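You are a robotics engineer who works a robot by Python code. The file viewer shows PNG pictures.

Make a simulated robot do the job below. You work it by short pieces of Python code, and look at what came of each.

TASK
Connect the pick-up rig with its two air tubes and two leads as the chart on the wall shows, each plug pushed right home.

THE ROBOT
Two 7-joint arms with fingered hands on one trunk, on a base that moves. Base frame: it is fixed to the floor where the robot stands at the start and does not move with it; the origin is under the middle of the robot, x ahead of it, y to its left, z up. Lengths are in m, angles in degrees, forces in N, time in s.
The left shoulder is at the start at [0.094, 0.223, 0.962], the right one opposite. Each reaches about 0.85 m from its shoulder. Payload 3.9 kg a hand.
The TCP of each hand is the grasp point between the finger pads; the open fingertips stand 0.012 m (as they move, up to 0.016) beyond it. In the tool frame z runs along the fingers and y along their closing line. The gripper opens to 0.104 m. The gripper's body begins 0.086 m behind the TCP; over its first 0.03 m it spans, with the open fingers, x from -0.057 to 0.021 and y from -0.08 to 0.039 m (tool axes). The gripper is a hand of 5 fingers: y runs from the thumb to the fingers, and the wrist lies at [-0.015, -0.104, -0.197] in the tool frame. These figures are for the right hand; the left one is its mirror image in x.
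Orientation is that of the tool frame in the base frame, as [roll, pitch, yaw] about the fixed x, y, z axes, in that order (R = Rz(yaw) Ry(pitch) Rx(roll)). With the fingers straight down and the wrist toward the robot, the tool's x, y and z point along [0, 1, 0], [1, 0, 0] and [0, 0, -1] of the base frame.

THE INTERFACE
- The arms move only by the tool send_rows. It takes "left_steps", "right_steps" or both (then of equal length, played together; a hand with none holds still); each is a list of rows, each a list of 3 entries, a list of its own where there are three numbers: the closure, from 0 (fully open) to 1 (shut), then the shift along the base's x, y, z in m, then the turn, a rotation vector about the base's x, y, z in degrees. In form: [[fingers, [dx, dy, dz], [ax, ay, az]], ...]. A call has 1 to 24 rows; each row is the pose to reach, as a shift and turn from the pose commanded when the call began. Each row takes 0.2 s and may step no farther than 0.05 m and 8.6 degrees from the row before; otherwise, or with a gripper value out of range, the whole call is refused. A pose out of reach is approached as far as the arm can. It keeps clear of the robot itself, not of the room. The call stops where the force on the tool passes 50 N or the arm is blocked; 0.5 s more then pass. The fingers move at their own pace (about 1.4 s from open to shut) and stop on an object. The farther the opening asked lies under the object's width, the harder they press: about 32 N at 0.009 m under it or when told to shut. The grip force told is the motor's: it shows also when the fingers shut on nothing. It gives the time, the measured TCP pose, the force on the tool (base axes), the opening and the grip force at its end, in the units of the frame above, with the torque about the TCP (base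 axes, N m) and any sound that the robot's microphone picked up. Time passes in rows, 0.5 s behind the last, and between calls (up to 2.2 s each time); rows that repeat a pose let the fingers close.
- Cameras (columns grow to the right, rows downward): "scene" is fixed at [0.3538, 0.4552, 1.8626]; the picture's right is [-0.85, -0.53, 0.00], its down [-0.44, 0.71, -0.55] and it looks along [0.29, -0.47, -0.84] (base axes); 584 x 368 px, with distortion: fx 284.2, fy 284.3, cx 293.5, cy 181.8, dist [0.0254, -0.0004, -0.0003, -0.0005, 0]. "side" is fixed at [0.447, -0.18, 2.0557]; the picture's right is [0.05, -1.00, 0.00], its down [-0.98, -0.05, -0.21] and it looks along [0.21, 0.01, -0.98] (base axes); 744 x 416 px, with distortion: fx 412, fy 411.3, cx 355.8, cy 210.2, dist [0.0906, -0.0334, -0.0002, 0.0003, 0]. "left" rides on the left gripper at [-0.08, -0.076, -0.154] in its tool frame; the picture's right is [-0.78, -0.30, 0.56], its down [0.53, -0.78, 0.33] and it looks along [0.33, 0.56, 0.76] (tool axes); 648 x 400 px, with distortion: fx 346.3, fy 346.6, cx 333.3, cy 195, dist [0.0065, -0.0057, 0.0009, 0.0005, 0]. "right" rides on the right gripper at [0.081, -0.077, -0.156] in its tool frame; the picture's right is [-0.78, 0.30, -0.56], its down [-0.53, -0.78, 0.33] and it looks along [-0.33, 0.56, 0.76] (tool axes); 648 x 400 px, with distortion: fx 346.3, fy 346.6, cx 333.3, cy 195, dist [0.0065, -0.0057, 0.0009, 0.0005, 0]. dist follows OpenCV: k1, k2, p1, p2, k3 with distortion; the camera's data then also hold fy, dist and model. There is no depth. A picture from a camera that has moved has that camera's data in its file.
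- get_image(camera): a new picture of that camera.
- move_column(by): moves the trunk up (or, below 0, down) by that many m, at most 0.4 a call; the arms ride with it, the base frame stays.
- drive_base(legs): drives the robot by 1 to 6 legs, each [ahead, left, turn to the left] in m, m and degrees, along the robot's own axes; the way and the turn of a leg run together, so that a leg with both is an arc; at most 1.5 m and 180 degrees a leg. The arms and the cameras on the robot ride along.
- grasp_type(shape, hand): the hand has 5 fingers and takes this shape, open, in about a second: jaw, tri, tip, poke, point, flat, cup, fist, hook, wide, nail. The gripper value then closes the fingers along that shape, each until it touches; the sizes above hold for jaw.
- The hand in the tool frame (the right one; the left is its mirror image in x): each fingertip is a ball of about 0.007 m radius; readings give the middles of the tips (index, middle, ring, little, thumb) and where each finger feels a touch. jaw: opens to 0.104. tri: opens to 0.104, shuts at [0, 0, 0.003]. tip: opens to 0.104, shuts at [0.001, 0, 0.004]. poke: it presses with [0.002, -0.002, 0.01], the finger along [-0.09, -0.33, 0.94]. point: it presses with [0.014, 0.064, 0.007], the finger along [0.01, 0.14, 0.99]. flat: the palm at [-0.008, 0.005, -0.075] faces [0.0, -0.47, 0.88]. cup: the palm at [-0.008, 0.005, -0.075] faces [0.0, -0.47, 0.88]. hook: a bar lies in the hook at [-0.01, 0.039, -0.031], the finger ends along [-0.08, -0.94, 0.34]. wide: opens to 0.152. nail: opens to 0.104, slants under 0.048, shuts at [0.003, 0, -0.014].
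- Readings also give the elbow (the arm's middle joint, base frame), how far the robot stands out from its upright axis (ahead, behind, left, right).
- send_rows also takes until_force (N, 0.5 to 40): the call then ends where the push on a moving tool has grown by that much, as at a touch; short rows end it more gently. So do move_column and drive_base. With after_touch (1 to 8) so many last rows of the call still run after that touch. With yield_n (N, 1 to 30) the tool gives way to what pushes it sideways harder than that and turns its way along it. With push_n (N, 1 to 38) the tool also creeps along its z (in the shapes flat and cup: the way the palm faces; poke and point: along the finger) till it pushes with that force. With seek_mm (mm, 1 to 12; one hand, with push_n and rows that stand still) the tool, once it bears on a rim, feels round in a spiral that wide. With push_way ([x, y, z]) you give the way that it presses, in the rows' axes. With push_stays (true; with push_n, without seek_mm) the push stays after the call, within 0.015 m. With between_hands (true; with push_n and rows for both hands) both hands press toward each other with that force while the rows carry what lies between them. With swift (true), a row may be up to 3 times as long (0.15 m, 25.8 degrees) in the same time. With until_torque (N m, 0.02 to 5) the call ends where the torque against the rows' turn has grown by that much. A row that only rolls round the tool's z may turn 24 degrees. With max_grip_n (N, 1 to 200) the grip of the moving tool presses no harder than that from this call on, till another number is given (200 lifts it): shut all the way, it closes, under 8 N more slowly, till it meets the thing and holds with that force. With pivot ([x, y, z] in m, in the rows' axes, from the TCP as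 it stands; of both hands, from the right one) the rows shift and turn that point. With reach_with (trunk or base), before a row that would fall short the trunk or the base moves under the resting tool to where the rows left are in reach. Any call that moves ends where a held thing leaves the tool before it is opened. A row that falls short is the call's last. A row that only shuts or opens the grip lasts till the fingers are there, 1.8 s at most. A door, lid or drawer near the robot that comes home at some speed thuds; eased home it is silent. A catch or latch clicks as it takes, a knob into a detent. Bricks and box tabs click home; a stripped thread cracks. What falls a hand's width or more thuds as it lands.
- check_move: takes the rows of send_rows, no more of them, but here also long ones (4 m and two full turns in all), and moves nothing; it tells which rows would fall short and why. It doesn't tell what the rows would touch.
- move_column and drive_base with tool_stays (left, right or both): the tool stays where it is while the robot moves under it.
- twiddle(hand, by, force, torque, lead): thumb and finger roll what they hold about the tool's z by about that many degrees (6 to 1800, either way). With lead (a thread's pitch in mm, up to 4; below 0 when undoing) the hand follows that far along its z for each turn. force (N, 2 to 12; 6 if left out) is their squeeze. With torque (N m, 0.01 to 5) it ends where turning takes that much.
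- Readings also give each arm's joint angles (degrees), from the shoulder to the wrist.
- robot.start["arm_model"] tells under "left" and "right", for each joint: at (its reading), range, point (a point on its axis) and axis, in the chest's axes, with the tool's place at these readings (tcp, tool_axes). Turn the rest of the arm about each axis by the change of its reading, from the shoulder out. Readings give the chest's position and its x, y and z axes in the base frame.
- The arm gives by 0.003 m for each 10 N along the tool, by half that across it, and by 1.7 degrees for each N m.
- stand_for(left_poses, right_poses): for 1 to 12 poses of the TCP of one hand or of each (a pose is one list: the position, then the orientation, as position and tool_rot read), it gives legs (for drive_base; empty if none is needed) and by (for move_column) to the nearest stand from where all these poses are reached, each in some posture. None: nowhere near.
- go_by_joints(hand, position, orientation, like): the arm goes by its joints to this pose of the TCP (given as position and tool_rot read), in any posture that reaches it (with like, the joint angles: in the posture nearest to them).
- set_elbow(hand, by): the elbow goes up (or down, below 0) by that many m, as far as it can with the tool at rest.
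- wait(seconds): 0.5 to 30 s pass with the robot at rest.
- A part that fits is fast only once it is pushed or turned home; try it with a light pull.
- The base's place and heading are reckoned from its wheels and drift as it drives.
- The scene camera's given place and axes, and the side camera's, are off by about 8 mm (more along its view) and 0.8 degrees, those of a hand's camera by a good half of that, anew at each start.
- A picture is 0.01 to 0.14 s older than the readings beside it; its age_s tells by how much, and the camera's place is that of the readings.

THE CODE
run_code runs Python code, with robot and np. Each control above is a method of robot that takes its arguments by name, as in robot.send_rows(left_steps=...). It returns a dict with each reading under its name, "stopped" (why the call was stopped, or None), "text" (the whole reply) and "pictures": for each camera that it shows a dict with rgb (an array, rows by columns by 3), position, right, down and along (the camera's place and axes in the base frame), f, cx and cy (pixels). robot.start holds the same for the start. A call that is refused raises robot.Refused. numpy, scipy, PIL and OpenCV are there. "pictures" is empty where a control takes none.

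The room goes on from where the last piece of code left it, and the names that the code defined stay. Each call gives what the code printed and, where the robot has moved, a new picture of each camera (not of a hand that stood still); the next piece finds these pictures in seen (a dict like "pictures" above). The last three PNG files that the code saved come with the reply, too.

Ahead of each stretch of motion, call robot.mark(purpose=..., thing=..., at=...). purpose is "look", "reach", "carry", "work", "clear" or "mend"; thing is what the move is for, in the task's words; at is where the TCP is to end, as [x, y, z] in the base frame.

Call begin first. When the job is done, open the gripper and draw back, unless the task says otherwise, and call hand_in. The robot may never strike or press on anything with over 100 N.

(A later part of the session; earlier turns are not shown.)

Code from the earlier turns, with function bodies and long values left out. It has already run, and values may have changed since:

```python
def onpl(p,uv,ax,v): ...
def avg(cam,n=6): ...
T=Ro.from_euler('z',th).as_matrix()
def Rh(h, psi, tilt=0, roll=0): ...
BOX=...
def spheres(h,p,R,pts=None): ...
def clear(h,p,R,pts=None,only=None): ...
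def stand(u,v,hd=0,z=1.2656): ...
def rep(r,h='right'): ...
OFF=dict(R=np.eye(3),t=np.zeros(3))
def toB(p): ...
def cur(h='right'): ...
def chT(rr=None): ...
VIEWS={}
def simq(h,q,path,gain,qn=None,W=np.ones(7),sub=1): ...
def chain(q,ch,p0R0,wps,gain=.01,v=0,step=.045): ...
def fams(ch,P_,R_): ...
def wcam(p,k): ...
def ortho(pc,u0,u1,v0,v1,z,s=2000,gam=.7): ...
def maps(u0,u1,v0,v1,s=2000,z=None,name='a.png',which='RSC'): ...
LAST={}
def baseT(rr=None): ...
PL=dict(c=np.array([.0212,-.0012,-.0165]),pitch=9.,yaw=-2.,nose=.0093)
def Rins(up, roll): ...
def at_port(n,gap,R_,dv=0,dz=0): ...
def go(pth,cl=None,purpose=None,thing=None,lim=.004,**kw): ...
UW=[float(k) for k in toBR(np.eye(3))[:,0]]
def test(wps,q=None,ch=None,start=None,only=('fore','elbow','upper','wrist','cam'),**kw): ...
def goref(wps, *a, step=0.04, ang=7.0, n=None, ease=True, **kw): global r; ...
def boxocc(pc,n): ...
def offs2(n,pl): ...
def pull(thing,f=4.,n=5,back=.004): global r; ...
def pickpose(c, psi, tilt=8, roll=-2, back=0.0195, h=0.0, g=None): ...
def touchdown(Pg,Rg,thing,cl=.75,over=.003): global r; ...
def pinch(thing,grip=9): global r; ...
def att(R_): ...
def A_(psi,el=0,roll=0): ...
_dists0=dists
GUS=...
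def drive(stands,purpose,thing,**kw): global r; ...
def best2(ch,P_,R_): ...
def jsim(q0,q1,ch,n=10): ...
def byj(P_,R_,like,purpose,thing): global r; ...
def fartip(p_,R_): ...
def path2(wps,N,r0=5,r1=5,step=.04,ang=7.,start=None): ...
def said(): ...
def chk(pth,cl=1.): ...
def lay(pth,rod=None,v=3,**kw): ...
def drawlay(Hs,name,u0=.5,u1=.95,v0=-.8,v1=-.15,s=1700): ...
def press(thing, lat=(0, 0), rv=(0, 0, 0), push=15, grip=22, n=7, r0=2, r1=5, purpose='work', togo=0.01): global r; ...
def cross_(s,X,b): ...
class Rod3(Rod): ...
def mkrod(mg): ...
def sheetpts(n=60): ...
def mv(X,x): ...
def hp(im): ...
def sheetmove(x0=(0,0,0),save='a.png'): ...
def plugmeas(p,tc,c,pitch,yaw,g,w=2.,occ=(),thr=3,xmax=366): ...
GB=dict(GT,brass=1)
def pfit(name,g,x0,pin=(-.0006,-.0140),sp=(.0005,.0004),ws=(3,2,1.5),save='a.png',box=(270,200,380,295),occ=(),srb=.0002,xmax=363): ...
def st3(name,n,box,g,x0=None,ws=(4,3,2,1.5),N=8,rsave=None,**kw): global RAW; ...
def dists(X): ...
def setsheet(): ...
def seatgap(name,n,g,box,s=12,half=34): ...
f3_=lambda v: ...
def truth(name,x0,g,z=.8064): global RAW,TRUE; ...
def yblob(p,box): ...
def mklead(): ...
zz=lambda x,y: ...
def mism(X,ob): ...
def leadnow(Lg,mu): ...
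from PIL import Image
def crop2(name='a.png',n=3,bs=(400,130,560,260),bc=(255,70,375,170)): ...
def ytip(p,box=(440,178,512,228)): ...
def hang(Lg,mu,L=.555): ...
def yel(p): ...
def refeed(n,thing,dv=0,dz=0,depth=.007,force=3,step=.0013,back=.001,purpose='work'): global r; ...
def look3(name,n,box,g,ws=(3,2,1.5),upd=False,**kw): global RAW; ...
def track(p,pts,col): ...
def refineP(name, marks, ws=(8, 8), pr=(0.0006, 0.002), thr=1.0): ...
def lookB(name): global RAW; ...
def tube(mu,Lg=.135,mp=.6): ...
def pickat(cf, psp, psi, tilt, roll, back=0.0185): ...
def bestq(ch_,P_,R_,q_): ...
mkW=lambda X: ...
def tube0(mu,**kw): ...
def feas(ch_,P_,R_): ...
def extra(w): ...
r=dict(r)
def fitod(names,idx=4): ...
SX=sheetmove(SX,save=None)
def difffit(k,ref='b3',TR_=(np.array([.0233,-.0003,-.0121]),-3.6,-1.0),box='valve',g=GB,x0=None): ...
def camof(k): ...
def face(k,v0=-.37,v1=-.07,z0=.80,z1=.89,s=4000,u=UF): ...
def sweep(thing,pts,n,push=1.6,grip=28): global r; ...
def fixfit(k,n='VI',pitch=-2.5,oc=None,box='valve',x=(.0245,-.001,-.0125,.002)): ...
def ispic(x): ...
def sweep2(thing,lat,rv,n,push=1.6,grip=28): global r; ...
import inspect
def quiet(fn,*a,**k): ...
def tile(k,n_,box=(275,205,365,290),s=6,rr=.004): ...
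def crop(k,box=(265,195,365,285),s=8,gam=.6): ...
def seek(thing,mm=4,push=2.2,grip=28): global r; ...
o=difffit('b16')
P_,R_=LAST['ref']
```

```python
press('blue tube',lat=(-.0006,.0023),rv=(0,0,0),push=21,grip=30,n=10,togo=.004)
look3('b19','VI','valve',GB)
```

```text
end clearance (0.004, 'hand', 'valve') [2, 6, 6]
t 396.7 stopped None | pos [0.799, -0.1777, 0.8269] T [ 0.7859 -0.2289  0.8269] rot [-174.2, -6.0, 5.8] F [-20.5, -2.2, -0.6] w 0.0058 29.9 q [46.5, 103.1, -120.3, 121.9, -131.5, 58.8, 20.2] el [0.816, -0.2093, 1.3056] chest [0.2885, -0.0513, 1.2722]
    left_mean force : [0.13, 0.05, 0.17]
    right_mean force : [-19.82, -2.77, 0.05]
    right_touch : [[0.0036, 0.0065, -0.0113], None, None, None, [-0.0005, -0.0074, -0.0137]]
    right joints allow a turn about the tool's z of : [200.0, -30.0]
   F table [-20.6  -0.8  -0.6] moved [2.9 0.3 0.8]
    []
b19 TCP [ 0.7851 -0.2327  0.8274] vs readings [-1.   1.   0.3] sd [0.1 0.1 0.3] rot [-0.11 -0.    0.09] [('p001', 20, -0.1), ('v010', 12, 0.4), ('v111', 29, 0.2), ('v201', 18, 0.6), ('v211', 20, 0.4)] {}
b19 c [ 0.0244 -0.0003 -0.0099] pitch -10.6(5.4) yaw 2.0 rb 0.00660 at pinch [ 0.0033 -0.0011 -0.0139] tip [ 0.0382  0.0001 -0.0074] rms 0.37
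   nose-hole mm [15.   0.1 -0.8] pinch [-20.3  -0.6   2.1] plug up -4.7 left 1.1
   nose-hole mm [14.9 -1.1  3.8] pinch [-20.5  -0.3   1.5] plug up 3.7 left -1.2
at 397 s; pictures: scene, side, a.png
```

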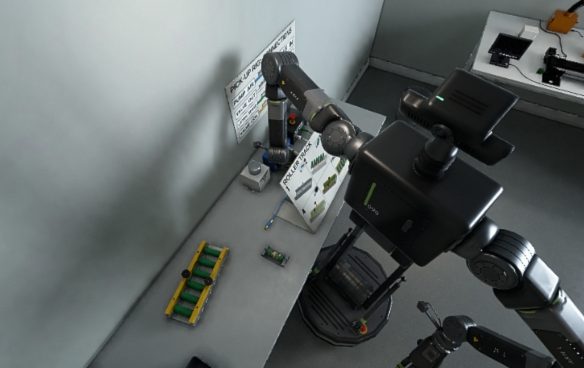

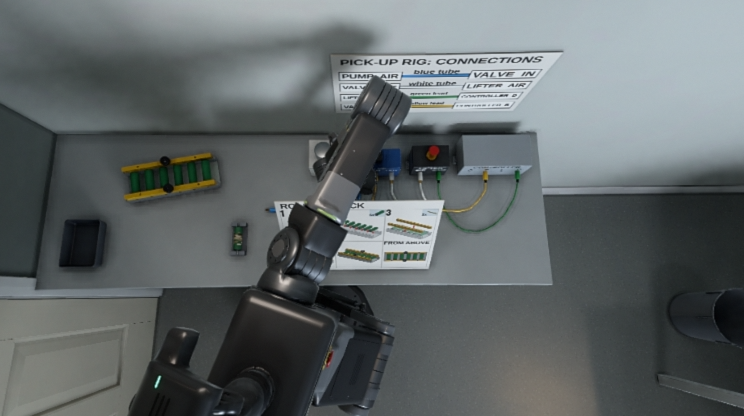

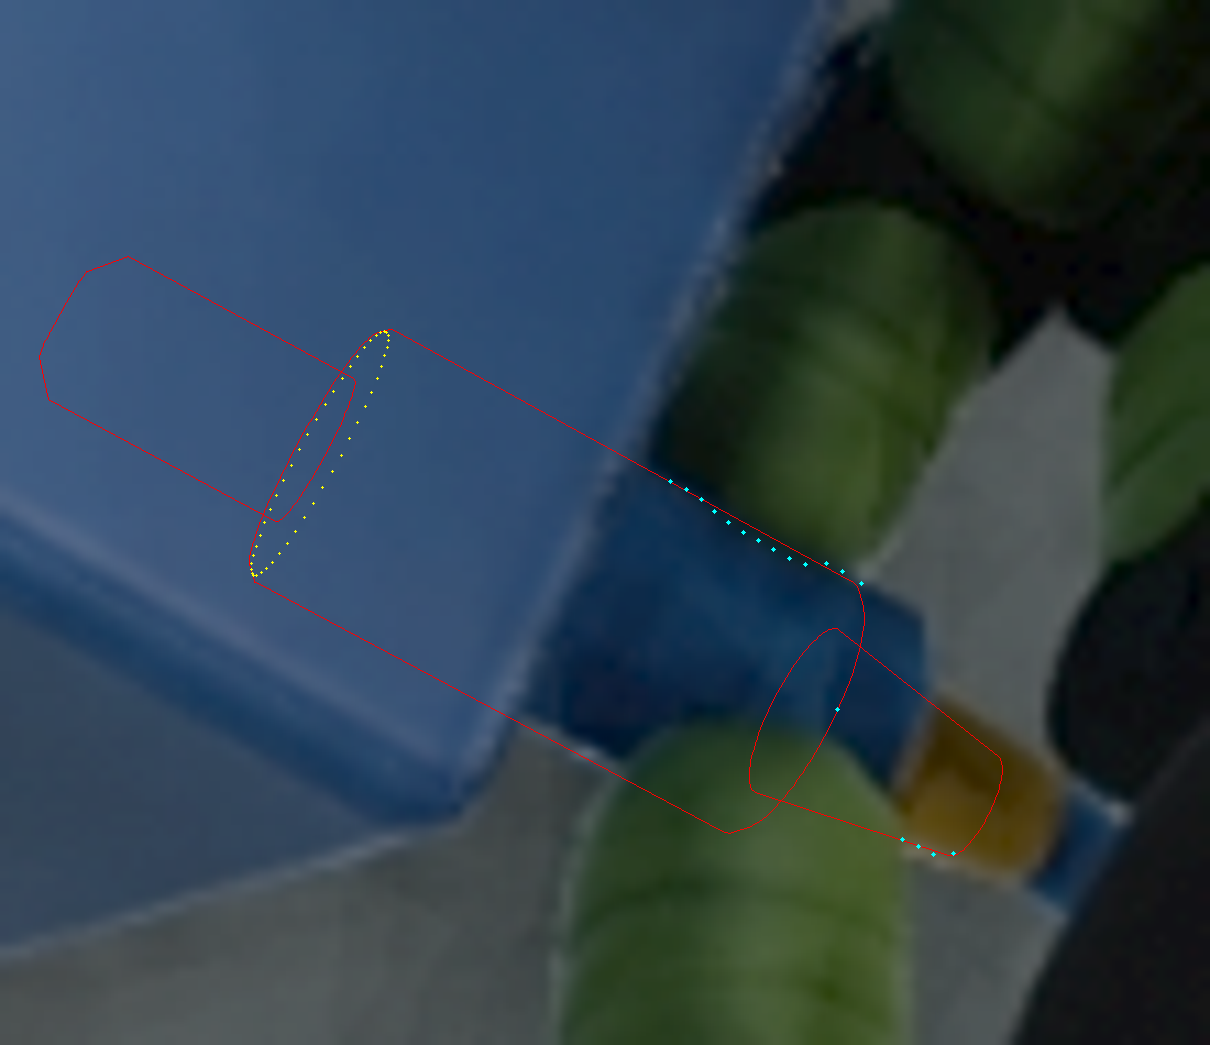

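```python
PL.update(c=np.array([.0212,-.0007,-.0118]),pitch=-6.,yaw=0.)
for k in('b17','b18','b19'):
    LAST['ref']=VIEWS[k]['ref'];o=pfit(k,GB,np.r_[PL['c'],PL['pitch'],PL['yaw']],occ=[boxocc(VIEWS[k]['pc'],'valve')],ws=(3,2,1.5));offs2('VI',o);print(clear('right',*LAST['ref']))
print(r['text'])
for k in('w12','w13','w21'):print(k,[x for x in VIEWS[k]['r']['text'].split('\n') if 'ound' in x or 'snap' in x or 'right_force' in x or 'right_mean' in x])
```

```text
b17 c [ 0.022  -0.0008 -0.0122] pitch -5.0(2.0) yaw 0.9 rb 0.00638 at pinch [ 0.0033 -0.0011 -0.0138] tip [ 0.0359 -0.0006 -0.011 ] rms 0.30
   nose-hole mm [8.9 1.2 2.3] pinch [-24.   -1.4   1.6] plug up 1.1 left 4.5
(0.008, 'hand', 'valve')
b18 c [ 0.0209 -0.0013 -0.0125] pitch -4.6(2.6) yaw -1.8 rb 0.00656 at pinch [ 0.0033 -0.0008 -0.0139] tip [ 0.0349 -0.0018 -0.0114] rms 0.28
   nose-hole mm [9.2 1.3 1.8] pinch [-22.6  -1.    0.8] plug up 1.7 left 4.2
(0.008, 'hand', 'valve')
b19 c [ 0.0208 -0.0015 -0.0118] pitch -6.9(2.7) yaw -1.6 rb 0.00661 at pinch [ 0.0033 -0.001  -0.0139] tip [ 0.0347 -0.0019 -0.0101] rms 0.29
   nose-hole mm [11.2  1.8  1.7] pinch [-20.5  -0.6   2.1] plug up -0.7 left 4.2
(0.006, 'hand', 'valve')
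time: 396.7
left_position: [0.0385, 0.1999, 0.7473]
left_tool_rot: [179.8, 0.3, 163.9]
left_force: [0.3, 0.0, -0.1]
left_mean force: [0.13, 0.05, 0.17]
left_ft_torque: [-0.02, 0.03, 0.0]
left_grip_width: 0.1038
left_finger_force: 0.0
left_shape: jaw
left_fingertips: [[-0.0069, 0.0579, 0.003], [0.0105, 0.0596, 0.0043], [0.0282, 0.0595, -0.0002], [0.0423, 0.0569, -0.0191], [0.0002, -0.0589, 0.0019]]
left_joint angles: [9.0, 74.3, -94.8, 121.2, -41.0, -55.5, 117.8]
left_elbow: [-0.2055, 0.1518, 1.1649]
right_position: [0.799, -0.1777, 0.8269]
right_tool_rot: [-174.2, -6.0, 5.8]
right_force: [-20.5, -2.2, -0.6]
right_mean force: [-19.82, -2.77, 0.05]
right_ft_torque: [0.04, -0.26, -0.12]
right_grip_width: 0.0058
right_finger_force: 29.9
right_shape: nail
right_fingertips: [[0.0026, 0.0091, -0.0142], [-0.0089, -0.0033, -0.0587], [-0.0244, -0.0051, -0.0641], [-0.0367, -0.006, -0.07], [-0.0005, -0.0118, -0.0152]]
right_touch: [[0.0036, 0.0065, -0.0113], -, -, -, [-0.0005, -0.0074, -0.0137]]
right_joint angles: [46.5, 103.1, -120.3, 121.9, -131.5, 58.8, 20.2]
right_elbow: [0.816, -0.2093, 1.3056]
right joints allow a turn about the tool's z of: [200.0, -30.0]
trunk travel left (down, up): [-0.387, 0.004]
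robot x, y, heading: [0.298, -0.0212, 74.0]
stands out: [0.263, 0.306, 0.604, 0.609]
chest position: [0.2885, -0.0513, 1.2722]
chest axes: [[0.278, 0.9606, 0.003], [-0.9606, 0.278, -0.0027], [-0.0034, -0.0021, 1.0]]
w12 ['right_force: [-13.0, -3.5, 0.0]', 'right_mean force: [-11.99, -1.75, 0.06]']
w13 ['right_force: [-17.8, -0.4, 1.5]', 'right_mean force: [-14.53, -0.75, 0.98]', 'heard: snap']
w21 ['right_force: [-15.0, -2.9, -0.1]', 'right_mean force: [-11.56, -2.4, -0.55]', 'heard: snap']
at 397 s; pictures: a.png
```

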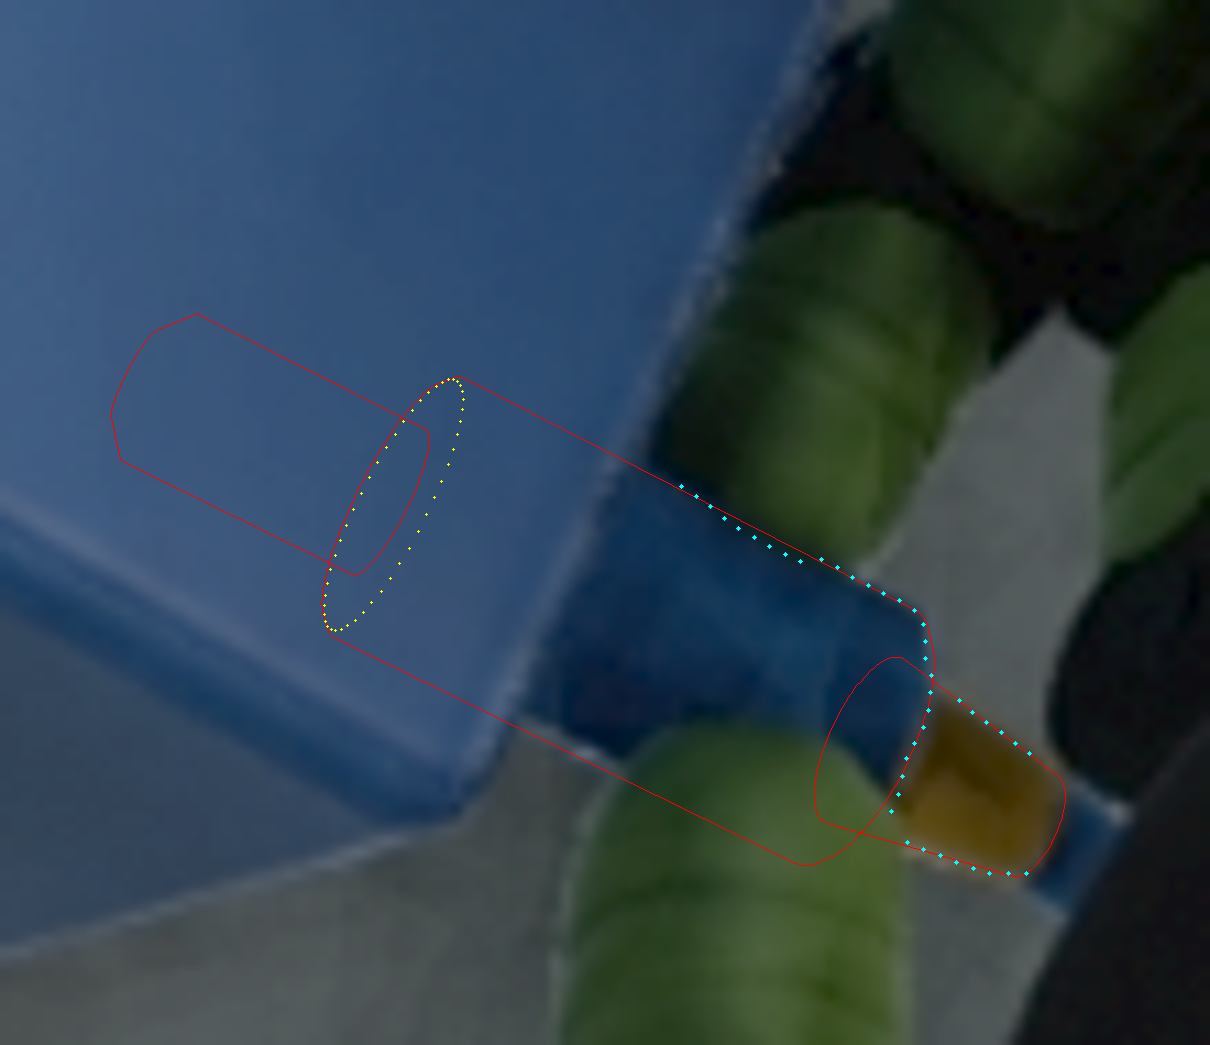

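```python
press('blue tube',lat=(.0012,0),rv=(0,0,-3),push=23,grip=32,n=9,r0=0,r1=4,togo=.003)
print(r['right_ft_torque'])
look3('b20','VI','valve',GB)
```

```text
end clearance (0.005, 'hand', 'valve') [-1, 6, 6]
t 398.8 stopped None | pos [0.8025, -0.1756, 0.8273] T [ 0.7895 -0.2271  0.8273] rot [-174.4, -6.0, 2.7] F [-22.3, -3.6, 0.6] w 0.0052 32.0 q [46.9, 102.9, -119.3, 120.5, -127.8, 59.0, 19.6] el [0.8139, -0.2086, 1.3042] chest [0.2881, -0.0512, 1.2722]
    left_mean force : [0.34, -0.18, 0.08]
    right_mean force : [-21.57, -2.83, 1.15]
    right_touch : [[0.0024, 0.0063, -0.0121], None, None, None, [-0.0021, -0.0072, -0.0144]]
    right joints allow a turn about the tool's z of : [200.0, -30.0]
    heard : snap
   F table [-22.5  -2.1   0.6] moved [3.6 1.9 0.4]
    ['heard: snap']
[0.06, -0.29, -0.23]
b20 TCP [ 0.7895 -0.2314  0.8275] vs readings [-0.5  0.7  0.2] sd [0.1 0.1 0.4] rot [-0.1  -0.01  0.16] [('p000', 21, 0.1), ('p200', 20, -0.1), ('p210', 20, -0.2), ('v010', 12, 0.6), ('v111', 30, 0.0), ('v201', 14, 0.1), ('v211', 20, 0.8), ('l201', 5, 0.1)] {}
b20 c [ 0.0203 -0.0019 -0.0124] pitch -4.9(4.2) yaw -3.0 rb 0.00659 at pinch [ 0.0033 -0.001  -0.0139] tip [ 0.0342 -0.0027 -0.0112] rms 0.27
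   nose-hole mm [15.1  1.9  3. ] pinch [-16.1   0.6   2.2] plug up 1.4 left 2.4
   nose-hole mm [16.1  0.1  2. ] pinch [-16.1   0.3   2. ] plug up 0.0 left -0.5
at 399 s; pictures: scene, right, side, a.png
```

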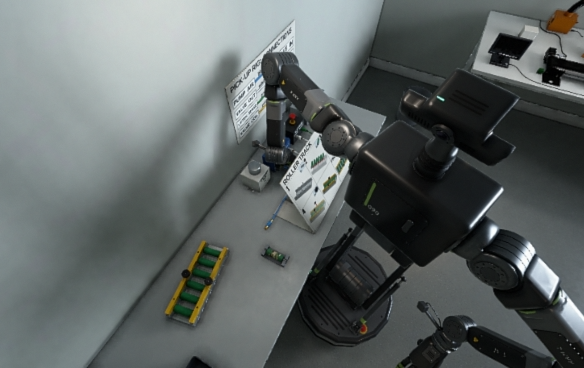

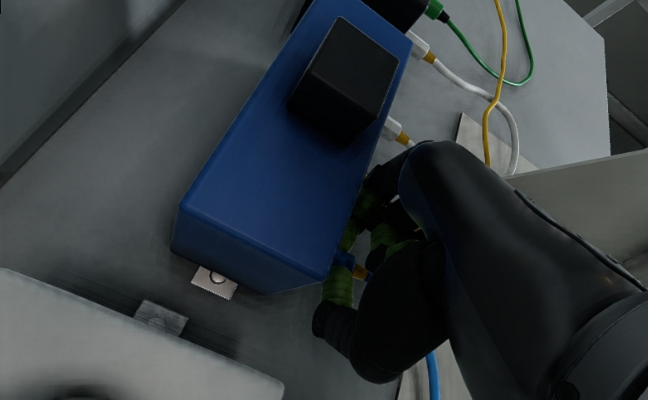

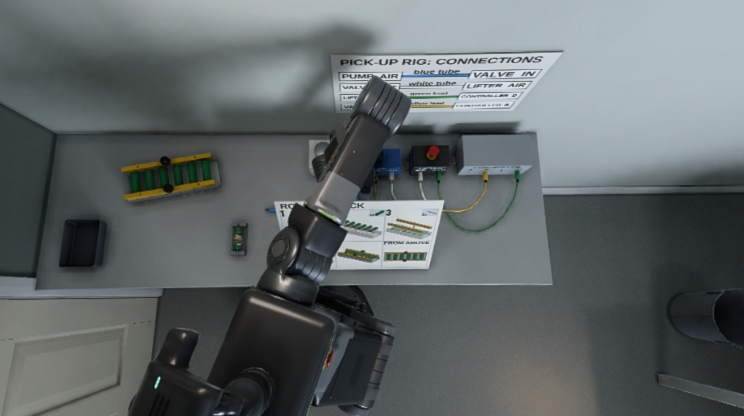

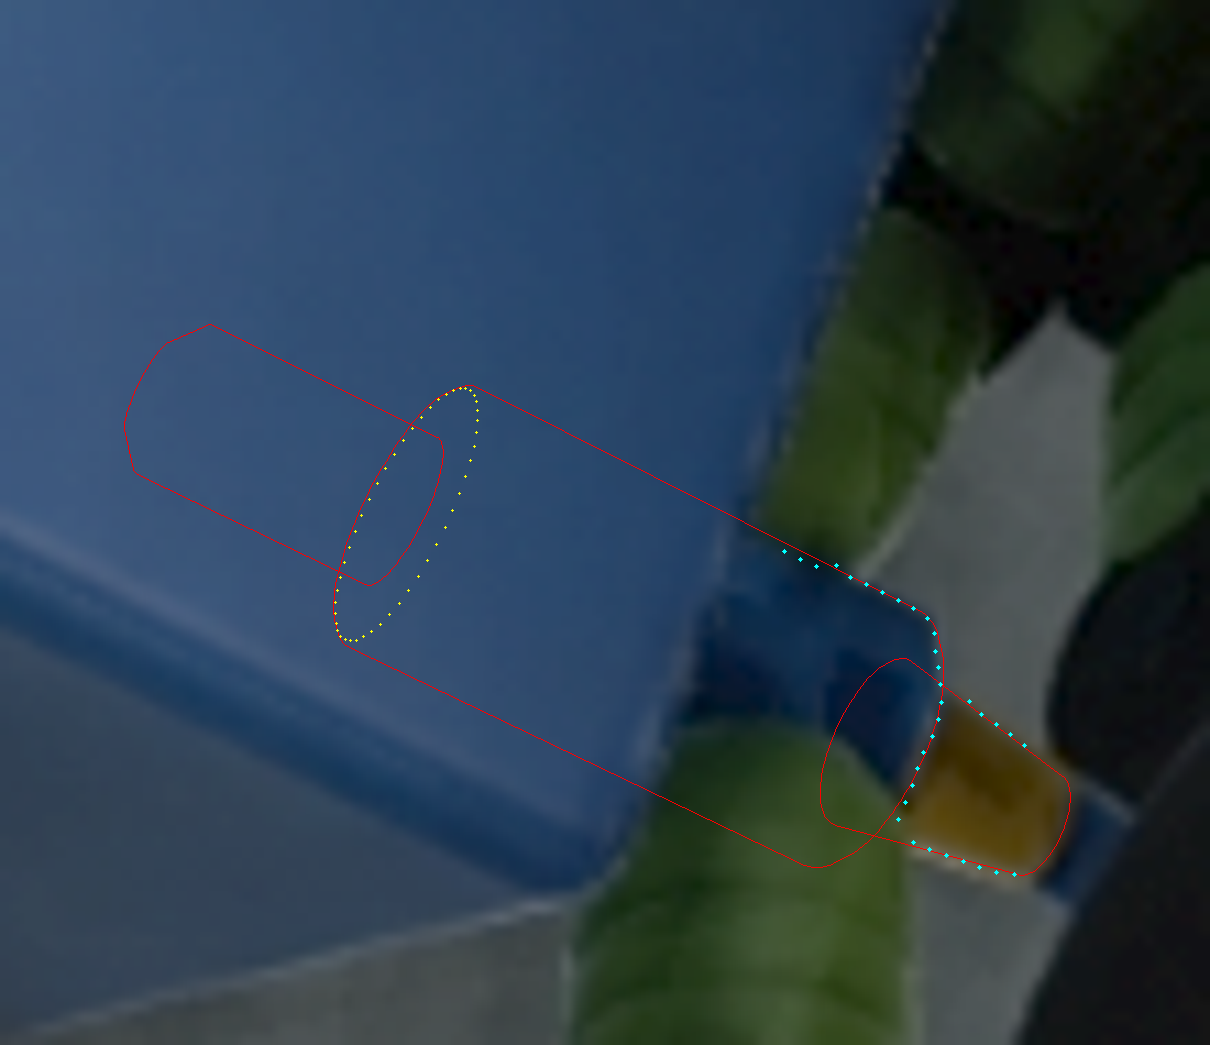

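```python
pull('blue tube',f=4,n=4,back=.005)
look3('b21','VI','valve',GB)
Image.fromarray(seatgap('b21','VI',GB,'valve')).save('b.png')
```

```text
t 399.9 stopped None | pos [0.7993, -0.1764, 0.8257] T [ 0.7862 -0.2277  0.8257] rot [-174.3, -6.4, 3.2] F [8.9, 1.3, 1.8] w 0.0057 32.5 q [46.2, 102.7, -119.7, 122.3, -130.5, 59.5, 22.8] el [0.8179, -0.2075, 1.304] chest [0.2934, -0.0509, 1.2728]
    left_mean force : [0.08, -0.21, -0.14]
    right_mean force : [4.61, -0.02, 1.92]
    right_touch : [[0.0031, 0.0052, -0.0118], None, None, None, [0.002, -0.0076, -0.0136]]
    right joints allow a turn about the tool's z of : [190.0, -30.0]
   F table [9.  0.7 1.8] moved [-3.2 -0.6 -1.6] []
b21 TCP [ 0.7857 -0.2307  0.8265] vs readings [-1.2  1.5  0.5] sd [0.1 0.1 0.3] rot [-0.06 -0.01  0.12] [('p000', 21, -0.0), ('p200', 20, -0.1), ('p210', 17, -0.2), ('v010', 11, 0.7), ('v111', 28, 0.3), ('v201', 16, 0.4), ('v211', 20, 0.1)] {}
b21 c [ 0.022  -0.0026 -0.0156] pitch 5.3(3.7) yaw -4.5 rb 0.00658 at pinch [ 0.0033 -0.0011 -0.0138] tip [ 0.0359 -0.0037 -0.0168] rms 0.27
   nose-hole mm [12.2  3.4  8. ] pinch [-20.    1.4   1.1] plug up 12.1 left 3.4
   nose-hole mm [12.2  1.   1.2] pinch [-20.   1.   1.] plug up 0.4 left -0.0
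b21 VI front stands -0.2 mm off the face, side 1.1 mm, yaw -0.1
at 400 s; pictures: scene, right, side, a.png, b.png
```

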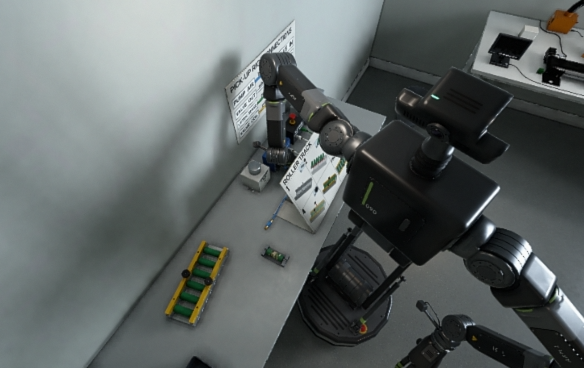

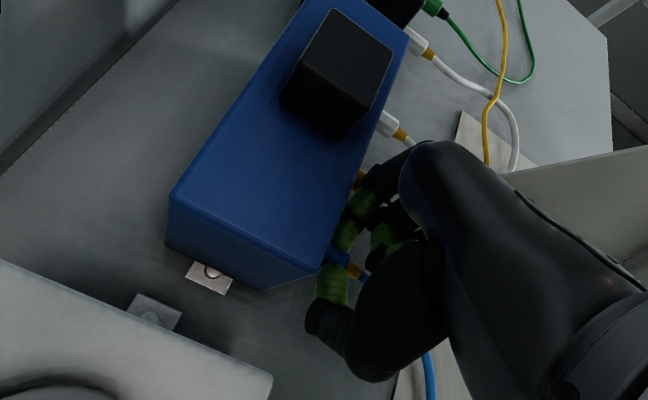

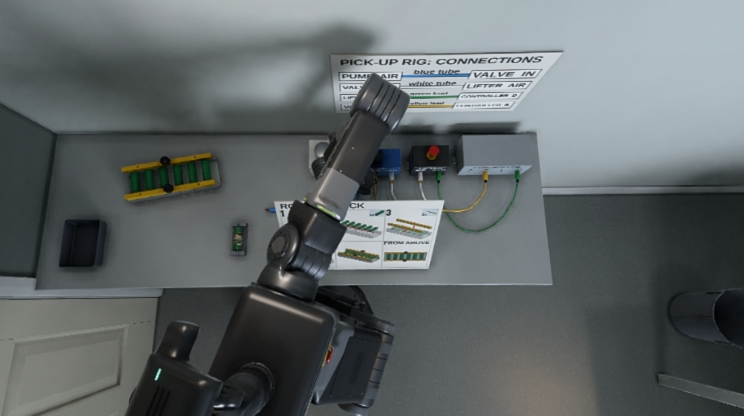

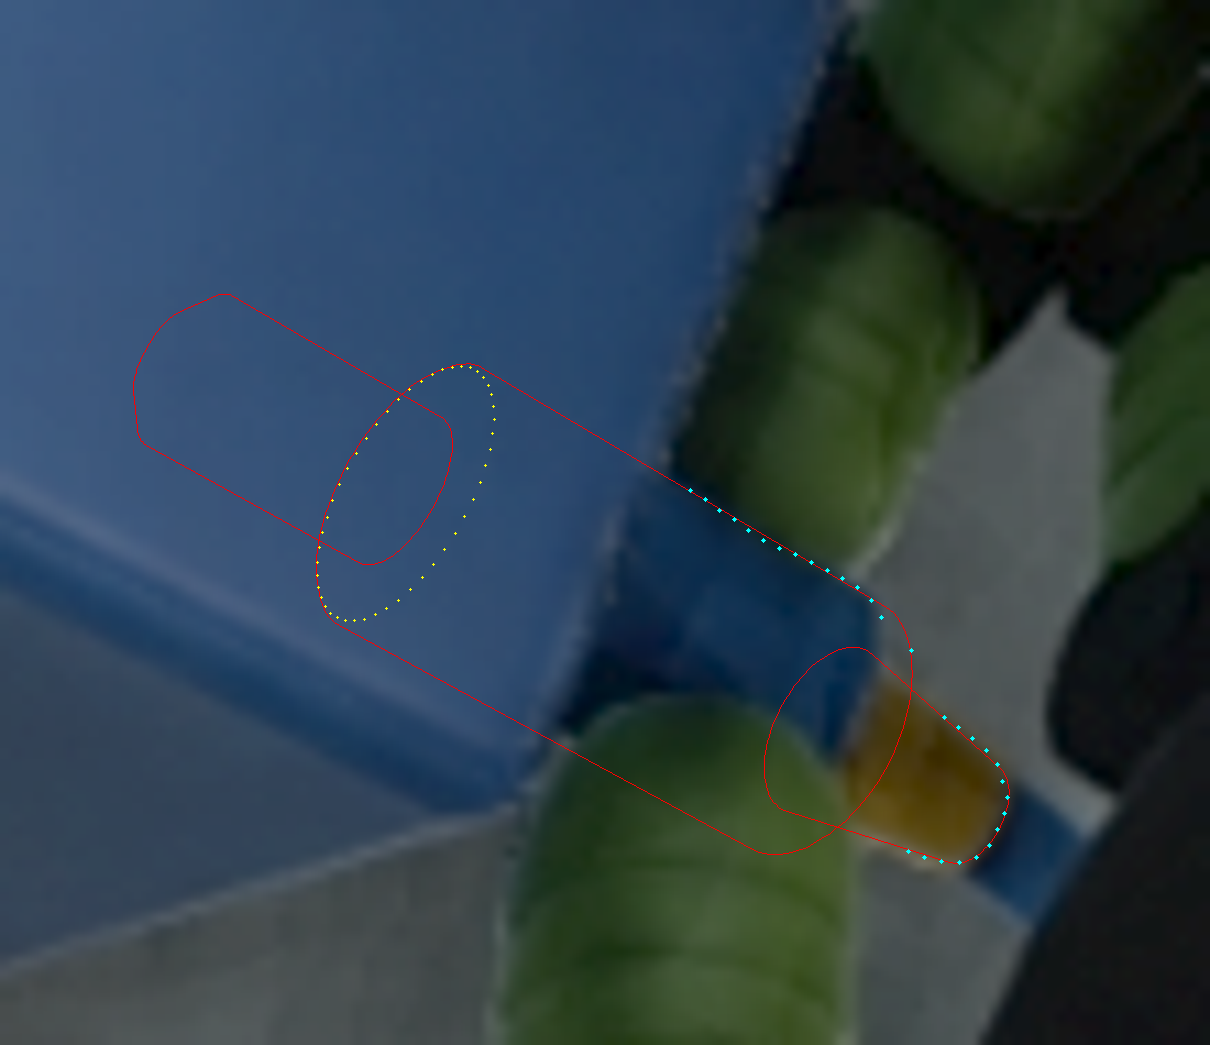

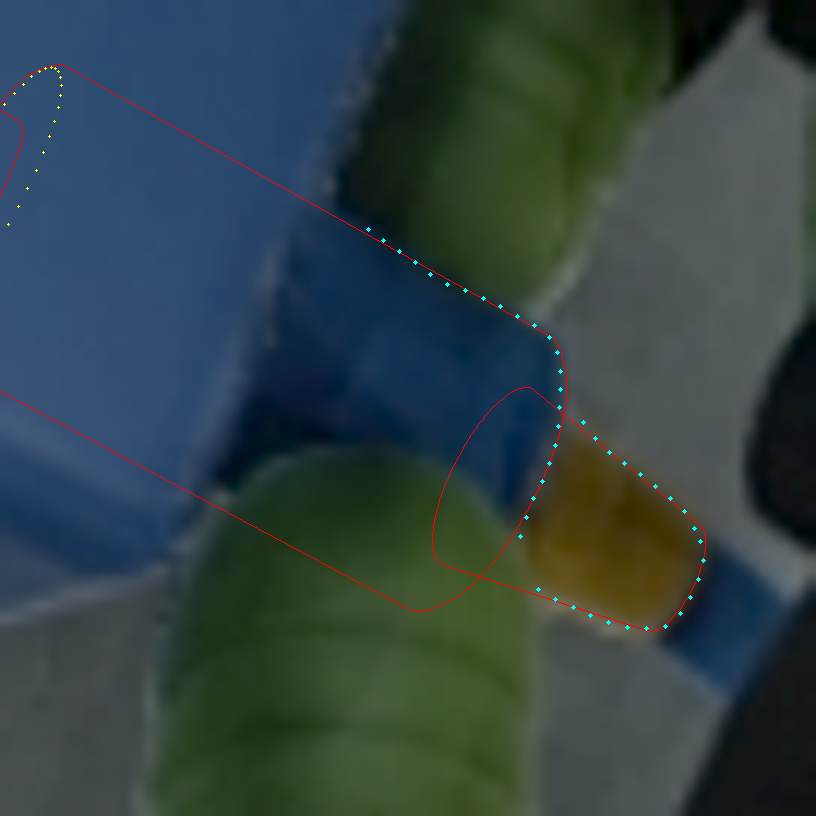

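```python
SX=sheetmove(SX,save=None);setsheet()
crop2('a.png',n=8,bs=(220,160,340,257),bc=(240,170,330,245))
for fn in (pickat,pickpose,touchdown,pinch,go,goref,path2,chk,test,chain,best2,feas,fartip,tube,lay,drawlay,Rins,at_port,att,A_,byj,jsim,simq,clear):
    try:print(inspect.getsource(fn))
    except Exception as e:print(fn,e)
```

```text
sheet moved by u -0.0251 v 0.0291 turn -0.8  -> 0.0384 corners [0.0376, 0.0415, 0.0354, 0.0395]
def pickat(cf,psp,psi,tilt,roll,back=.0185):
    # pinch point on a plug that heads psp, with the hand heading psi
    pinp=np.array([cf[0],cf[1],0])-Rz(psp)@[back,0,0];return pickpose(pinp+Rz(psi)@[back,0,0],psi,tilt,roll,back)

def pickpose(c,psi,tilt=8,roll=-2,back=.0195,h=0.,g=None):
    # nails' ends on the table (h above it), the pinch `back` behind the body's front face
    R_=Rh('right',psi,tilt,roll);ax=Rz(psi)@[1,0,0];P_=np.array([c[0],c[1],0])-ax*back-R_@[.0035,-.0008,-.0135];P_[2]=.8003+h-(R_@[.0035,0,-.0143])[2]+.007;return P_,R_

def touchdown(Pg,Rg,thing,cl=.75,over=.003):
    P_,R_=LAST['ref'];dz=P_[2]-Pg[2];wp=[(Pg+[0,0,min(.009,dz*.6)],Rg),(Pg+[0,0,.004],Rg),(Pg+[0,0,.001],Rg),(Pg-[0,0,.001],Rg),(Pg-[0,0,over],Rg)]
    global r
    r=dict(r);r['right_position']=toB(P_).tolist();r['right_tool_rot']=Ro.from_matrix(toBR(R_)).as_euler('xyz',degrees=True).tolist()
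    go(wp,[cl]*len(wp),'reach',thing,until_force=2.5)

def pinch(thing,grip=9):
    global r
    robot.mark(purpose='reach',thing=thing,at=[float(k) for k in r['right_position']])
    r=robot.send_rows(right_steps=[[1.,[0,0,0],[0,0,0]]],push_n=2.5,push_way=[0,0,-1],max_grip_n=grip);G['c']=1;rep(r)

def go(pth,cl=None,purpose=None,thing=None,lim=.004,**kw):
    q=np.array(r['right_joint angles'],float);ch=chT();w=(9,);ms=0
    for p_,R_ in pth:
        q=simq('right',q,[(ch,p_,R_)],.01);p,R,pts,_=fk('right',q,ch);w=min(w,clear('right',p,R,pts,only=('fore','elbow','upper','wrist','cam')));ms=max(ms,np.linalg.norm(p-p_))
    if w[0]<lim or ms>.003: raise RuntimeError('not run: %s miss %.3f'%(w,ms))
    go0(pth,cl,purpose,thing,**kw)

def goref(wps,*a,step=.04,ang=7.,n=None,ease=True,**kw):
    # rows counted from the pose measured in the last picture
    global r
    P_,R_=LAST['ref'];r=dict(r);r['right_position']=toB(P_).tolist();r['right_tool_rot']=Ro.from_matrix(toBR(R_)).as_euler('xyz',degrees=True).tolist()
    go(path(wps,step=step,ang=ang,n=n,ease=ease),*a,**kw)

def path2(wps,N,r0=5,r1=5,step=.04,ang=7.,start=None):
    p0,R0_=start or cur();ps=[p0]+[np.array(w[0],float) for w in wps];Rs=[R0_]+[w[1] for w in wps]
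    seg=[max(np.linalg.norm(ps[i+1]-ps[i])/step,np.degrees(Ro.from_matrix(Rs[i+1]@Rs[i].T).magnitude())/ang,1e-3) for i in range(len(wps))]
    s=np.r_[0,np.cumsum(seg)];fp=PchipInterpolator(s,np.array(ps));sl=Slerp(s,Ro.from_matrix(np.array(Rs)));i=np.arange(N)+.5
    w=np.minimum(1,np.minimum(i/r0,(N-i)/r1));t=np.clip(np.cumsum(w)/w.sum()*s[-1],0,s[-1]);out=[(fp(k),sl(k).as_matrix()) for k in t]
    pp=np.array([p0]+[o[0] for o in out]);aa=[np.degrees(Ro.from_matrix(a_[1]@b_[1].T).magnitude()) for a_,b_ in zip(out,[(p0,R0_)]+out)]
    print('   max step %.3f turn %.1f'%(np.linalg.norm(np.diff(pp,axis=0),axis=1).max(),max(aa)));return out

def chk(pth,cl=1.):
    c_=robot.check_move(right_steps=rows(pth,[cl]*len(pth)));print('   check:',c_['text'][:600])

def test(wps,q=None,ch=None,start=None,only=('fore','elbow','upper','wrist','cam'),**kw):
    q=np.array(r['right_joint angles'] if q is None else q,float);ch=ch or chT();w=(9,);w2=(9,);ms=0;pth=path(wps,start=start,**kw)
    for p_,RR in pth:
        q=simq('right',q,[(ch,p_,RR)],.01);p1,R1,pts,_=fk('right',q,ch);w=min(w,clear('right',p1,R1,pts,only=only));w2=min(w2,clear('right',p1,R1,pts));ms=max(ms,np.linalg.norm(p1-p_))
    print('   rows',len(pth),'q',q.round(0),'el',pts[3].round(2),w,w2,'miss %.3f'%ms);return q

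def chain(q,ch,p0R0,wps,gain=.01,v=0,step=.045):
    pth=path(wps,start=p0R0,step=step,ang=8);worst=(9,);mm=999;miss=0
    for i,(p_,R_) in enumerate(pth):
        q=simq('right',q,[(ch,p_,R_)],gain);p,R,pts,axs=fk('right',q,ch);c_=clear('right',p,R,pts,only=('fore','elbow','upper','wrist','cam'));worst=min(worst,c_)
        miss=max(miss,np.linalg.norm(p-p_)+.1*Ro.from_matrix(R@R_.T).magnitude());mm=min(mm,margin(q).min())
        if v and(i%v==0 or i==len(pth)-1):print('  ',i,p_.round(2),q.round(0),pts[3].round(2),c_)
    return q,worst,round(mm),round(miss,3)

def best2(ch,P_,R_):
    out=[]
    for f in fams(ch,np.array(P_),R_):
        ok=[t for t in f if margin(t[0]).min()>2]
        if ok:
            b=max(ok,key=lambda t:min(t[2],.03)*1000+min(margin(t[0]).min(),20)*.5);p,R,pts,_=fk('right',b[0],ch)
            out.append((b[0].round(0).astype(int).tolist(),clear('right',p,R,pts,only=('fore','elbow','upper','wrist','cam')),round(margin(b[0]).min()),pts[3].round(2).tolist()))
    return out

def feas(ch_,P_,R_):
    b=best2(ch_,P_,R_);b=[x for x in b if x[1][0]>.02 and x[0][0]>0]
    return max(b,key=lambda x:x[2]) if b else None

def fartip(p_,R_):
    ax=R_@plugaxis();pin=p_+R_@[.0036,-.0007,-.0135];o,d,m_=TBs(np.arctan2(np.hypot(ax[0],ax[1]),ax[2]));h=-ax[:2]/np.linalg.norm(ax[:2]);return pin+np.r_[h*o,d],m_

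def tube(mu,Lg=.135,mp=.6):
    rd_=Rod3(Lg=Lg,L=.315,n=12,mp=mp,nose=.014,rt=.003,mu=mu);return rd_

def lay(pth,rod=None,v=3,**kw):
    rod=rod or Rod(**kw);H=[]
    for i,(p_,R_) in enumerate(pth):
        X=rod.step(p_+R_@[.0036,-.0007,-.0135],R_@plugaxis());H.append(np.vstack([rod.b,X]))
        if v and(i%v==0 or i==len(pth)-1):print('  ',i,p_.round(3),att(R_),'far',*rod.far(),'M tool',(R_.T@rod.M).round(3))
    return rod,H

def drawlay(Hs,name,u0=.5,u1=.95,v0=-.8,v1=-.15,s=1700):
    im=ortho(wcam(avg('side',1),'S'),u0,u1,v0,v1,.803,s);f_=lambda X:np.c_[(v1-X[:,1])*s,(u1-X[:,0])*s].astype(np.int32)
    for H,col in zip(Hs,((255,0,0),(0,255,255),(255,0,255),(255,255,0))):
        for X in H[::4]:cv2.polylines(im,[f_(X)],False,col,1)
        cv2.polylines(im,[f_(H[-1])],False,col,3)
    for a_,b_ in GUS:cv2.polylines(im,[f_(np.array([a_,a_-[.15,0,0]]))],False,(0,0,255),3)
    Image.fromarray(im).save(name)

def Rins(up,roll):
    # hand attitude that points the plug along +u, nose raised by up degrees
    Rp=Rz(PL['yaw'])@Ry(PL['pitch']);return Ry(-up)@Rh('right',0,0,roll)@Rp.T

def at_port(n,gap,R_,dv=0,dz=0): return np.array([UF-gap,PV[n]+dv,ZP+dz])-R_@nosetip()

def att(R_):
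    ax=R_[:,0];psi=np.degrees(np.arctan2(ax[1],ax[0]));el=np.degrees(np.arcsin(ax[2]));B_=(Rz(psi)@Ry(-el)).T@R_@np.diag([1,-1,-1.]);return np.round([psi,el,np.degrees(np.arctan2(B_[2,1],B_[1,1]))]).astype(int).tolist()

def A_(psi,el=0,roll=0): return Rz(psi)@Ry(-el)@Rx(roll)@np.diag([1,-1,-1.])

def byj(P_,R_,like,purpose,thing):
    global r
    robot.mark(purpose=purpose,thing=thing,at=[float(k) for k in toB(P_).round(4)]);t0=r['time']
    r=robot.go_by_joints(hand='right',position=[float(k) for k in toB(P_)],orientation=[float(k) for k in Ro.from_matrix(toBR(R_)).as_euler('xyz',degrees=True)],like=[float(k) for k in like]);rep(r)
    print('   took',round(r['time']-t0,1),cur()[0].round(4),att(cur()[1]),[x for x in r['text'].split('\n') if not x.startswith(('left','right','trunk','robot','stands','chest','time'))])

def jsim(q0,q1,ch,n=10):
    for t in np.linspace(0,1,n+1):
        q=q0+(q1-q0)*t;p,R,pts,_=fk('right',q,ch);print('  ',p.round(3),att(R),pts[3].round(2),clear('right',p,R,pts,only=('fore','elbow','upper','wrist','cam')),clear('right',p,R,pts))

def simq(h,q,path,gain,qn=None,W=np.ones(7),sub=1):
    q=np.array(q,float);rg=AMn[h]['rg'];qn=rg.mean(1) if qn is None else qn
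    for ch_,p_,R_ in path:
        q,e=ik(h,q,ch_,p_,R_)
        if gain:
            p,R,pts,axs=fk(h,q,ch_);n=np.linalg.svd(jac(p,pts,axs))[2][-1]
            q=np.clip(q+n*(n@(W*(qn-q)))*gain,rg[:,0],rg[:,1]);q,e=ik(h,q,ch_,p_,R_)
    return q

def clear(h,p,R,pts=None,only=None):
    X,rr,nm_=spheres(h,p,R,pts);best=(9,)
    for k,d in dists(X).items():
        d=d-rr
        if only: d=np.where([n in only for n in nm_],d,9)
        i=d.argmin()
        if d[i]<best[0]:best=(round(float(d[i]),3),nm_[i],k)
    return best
at 400 s; pictures: a.png
```

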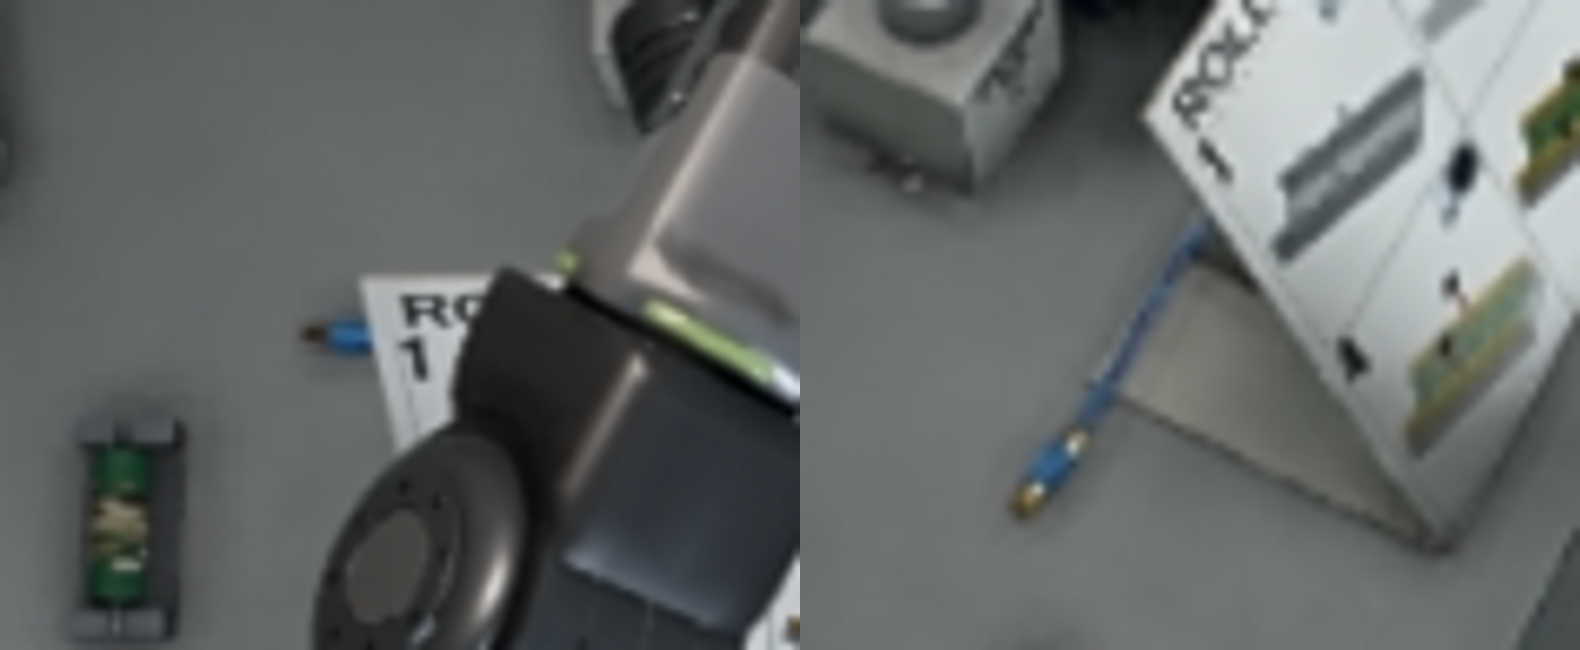

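```python
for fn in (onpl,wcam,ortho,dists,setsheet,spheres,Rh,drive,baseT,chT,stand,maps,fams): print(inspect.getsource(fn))
S_=wcam(avg('side',8),'S');C_=wcam(avg('scene',8),'C')
for nm,cm,pts in(('S',S_,[(220+330/6.667-.5,160+335/6.7-.5),(220+300/6.667-.5,160+333/6.7-.5),(220+370/6.667-.5,160+338/6.7-.5)]),('C',C_,[(240+(1040-800)/8.667-.5,170+483/8.667-.5),(240+(1020-800)/8.667-.5,170+512/8.667-.5),(240+(1068-800)/8.667-.5,170+450/8.667-.5),(240+(1130-800)/8.667-.5,170+350/8.667-.5),(240+(1200-800)/8.667-.5,170+235/8.667-.5)])):
    print(nm,[onpl(cm,uv,.8066).round(4) for uv in pts])
print(SX,GUS)
```

```text
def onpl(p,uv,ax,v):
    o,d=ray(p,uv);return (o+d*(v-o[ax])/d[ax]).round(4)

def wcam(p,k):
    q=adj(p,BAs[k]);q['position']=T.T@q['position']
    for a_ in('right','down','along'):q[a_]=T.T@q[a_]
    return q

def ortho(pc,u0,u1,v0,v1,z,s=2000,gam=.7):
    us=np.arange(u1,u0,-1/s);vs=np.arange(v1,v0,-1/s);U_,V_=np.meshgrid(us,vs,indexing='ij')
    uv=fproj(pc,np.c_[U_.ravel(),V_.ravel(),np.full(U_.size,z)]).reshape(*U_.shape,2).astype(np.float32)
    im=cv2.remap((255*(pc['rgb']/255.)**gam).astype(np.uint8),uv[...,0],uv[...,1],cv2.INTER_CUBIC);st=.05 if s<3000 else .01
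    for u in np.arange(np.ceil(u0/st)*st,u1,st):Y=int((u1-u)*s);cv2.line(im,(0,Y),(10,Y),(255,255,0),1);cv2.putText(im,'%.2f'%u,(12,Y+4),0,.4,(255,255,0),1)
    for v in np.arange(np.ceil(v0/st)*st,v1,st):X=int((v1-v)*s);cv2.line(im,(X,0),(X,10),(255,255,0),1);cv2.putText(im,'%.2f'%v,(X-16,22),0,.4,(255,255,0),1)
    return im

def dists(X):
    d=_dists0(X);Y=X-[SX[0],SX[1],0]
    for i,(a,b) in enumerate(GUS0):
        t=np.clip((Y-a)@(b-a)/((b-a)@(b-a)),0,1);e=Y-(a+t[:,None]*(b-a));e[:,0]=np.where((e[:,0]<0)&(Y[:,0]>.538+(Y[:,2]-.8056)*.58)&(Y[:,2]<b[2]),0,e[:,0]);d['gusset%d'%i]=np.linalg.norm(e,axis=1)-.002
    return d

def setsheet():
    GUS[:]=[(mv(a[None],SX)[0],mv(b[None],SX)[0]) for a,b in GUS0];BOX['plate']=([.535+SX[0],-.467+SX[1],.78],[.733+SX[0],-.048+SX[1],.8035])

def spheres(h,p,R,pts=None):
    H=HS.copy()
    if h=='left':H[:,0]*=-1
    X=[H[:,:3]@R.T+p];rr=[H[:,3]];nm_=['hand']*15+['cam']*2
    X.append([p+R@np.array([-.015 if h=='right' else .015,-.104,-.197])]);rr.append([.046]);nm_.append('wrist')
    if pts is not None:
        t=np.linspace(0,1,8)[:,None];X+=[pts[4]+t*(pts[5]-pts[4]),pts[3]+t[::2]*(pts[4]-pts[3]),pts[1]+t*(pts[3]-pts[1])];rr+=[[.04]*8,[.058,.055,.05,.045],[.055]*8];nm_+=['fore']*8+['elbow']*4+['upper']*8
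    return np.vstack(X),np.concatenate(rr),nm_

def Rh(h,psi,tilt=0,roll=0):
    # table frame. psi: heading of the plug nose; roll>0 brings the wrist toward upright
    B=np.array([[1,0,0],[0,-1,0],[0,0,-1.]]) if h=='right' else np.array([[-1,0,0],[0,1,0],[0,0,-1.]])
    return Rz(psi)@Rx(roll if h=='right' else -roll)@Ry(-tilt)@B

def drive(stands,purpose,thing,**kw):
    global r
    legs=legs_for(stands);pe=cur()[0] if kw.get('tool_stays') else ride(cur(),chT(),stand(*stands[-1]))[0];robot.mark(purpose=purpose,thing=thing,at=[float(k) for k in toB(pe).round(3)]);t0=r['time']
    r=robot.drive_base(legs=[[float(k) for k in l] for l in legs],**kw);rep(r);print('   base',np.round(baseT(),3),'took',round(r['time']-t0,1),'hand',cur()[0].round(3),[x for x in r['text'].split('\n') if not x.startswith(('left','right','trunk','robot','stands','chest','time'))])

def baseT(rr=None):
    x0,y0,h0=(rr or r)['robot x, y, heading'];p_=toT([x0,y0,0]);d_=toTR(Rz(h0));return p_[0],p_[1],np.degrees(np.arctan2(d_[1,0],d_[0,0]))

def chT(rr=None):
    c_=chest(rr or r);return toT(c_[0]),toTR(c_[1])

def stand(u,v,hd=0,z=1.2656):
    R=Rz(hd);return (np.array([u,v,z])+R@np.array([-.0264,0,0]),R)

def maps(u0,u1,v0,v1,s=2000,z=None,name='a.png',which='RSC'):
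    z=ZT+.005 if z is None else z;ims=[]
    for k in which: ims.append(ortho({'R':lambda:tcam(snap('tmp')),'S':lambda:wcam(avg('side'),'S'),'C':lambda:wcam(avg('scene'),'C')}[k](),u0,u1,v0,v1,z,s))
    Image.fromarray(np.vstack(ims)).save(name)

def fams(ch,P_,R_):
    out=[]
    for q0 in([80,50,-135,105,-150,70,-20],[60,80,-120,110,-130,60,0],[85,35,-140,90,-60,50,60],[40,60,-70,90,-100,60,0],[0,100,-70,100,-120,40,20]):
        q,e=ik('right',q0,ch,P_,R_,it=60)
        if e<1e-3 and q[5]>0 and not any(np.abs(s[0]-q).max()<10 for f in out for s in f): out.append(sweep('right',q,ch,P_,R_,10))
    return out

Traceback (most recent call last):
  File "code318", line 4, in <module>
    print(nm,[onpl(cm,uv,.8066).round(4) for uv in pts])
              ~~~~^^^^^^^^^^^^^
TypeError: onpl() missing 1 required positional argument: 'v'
at 400 s; pictures: none, as the robot has not moved
```

```python
import linecache,re
nsweep=sweep
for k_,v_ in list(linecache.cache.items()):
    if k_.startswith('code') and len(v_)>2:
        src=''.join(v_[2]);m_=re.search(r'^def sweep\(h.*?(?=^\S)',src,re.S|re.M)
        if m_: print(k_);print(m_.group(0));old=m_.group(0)
for nm,cm,pts in(('S',S_,[(220+330/6.667-.5,160+335/6.7-.5),(220+300/6.667-.5,160+333/6.7-.5),(220+370/6.667-.5,160+338/6.7-.5)]),('C',C_,[(240+(1040-800)/8.667-.5,170+483/8.667-.5),(240+(1020-800)/8.667-.5,170+512/8.667-.5),(240+(1068-800)/8.667-.5,170+450/8.667-.5),(240+(1130-800)/8.667-.5,170+350/8.667-.5),(240+(1200-800)/8.667-.5,170+235/8.667-.5)])):
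    print(nm,[onpl(cm,uv,2,.8066).round(4) for uv in pts])
print(SX,GUS,BOX)
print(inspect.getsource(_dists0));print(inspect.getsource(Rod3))
```

```text
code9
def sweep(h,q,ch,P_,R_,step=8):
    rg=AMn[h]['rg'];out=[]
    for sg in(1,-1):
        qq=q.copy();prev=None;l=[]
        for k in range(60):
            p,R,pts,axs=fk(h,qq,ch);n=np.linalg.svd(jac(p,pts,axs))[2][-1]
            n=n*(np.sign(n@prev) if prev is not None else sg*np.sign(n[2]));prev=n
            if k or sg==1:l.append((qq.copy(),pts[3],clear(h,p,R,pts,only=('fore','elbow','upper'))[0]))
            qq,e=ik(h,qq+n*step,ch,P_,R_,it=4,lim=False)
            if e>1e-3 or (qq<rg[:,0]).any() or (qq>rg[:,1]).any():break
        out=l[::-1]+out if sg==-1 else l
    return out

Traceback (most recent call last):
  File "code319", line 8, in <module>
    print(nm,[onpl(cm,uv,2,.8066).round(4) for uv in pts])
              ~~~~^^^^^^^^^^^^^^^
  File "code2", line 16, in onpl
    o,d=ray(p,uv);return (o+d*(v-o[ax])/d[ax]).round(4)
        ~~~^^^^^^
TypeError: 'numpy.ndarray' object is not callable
at 400 s; pictures: none, as the robot has not moved
```

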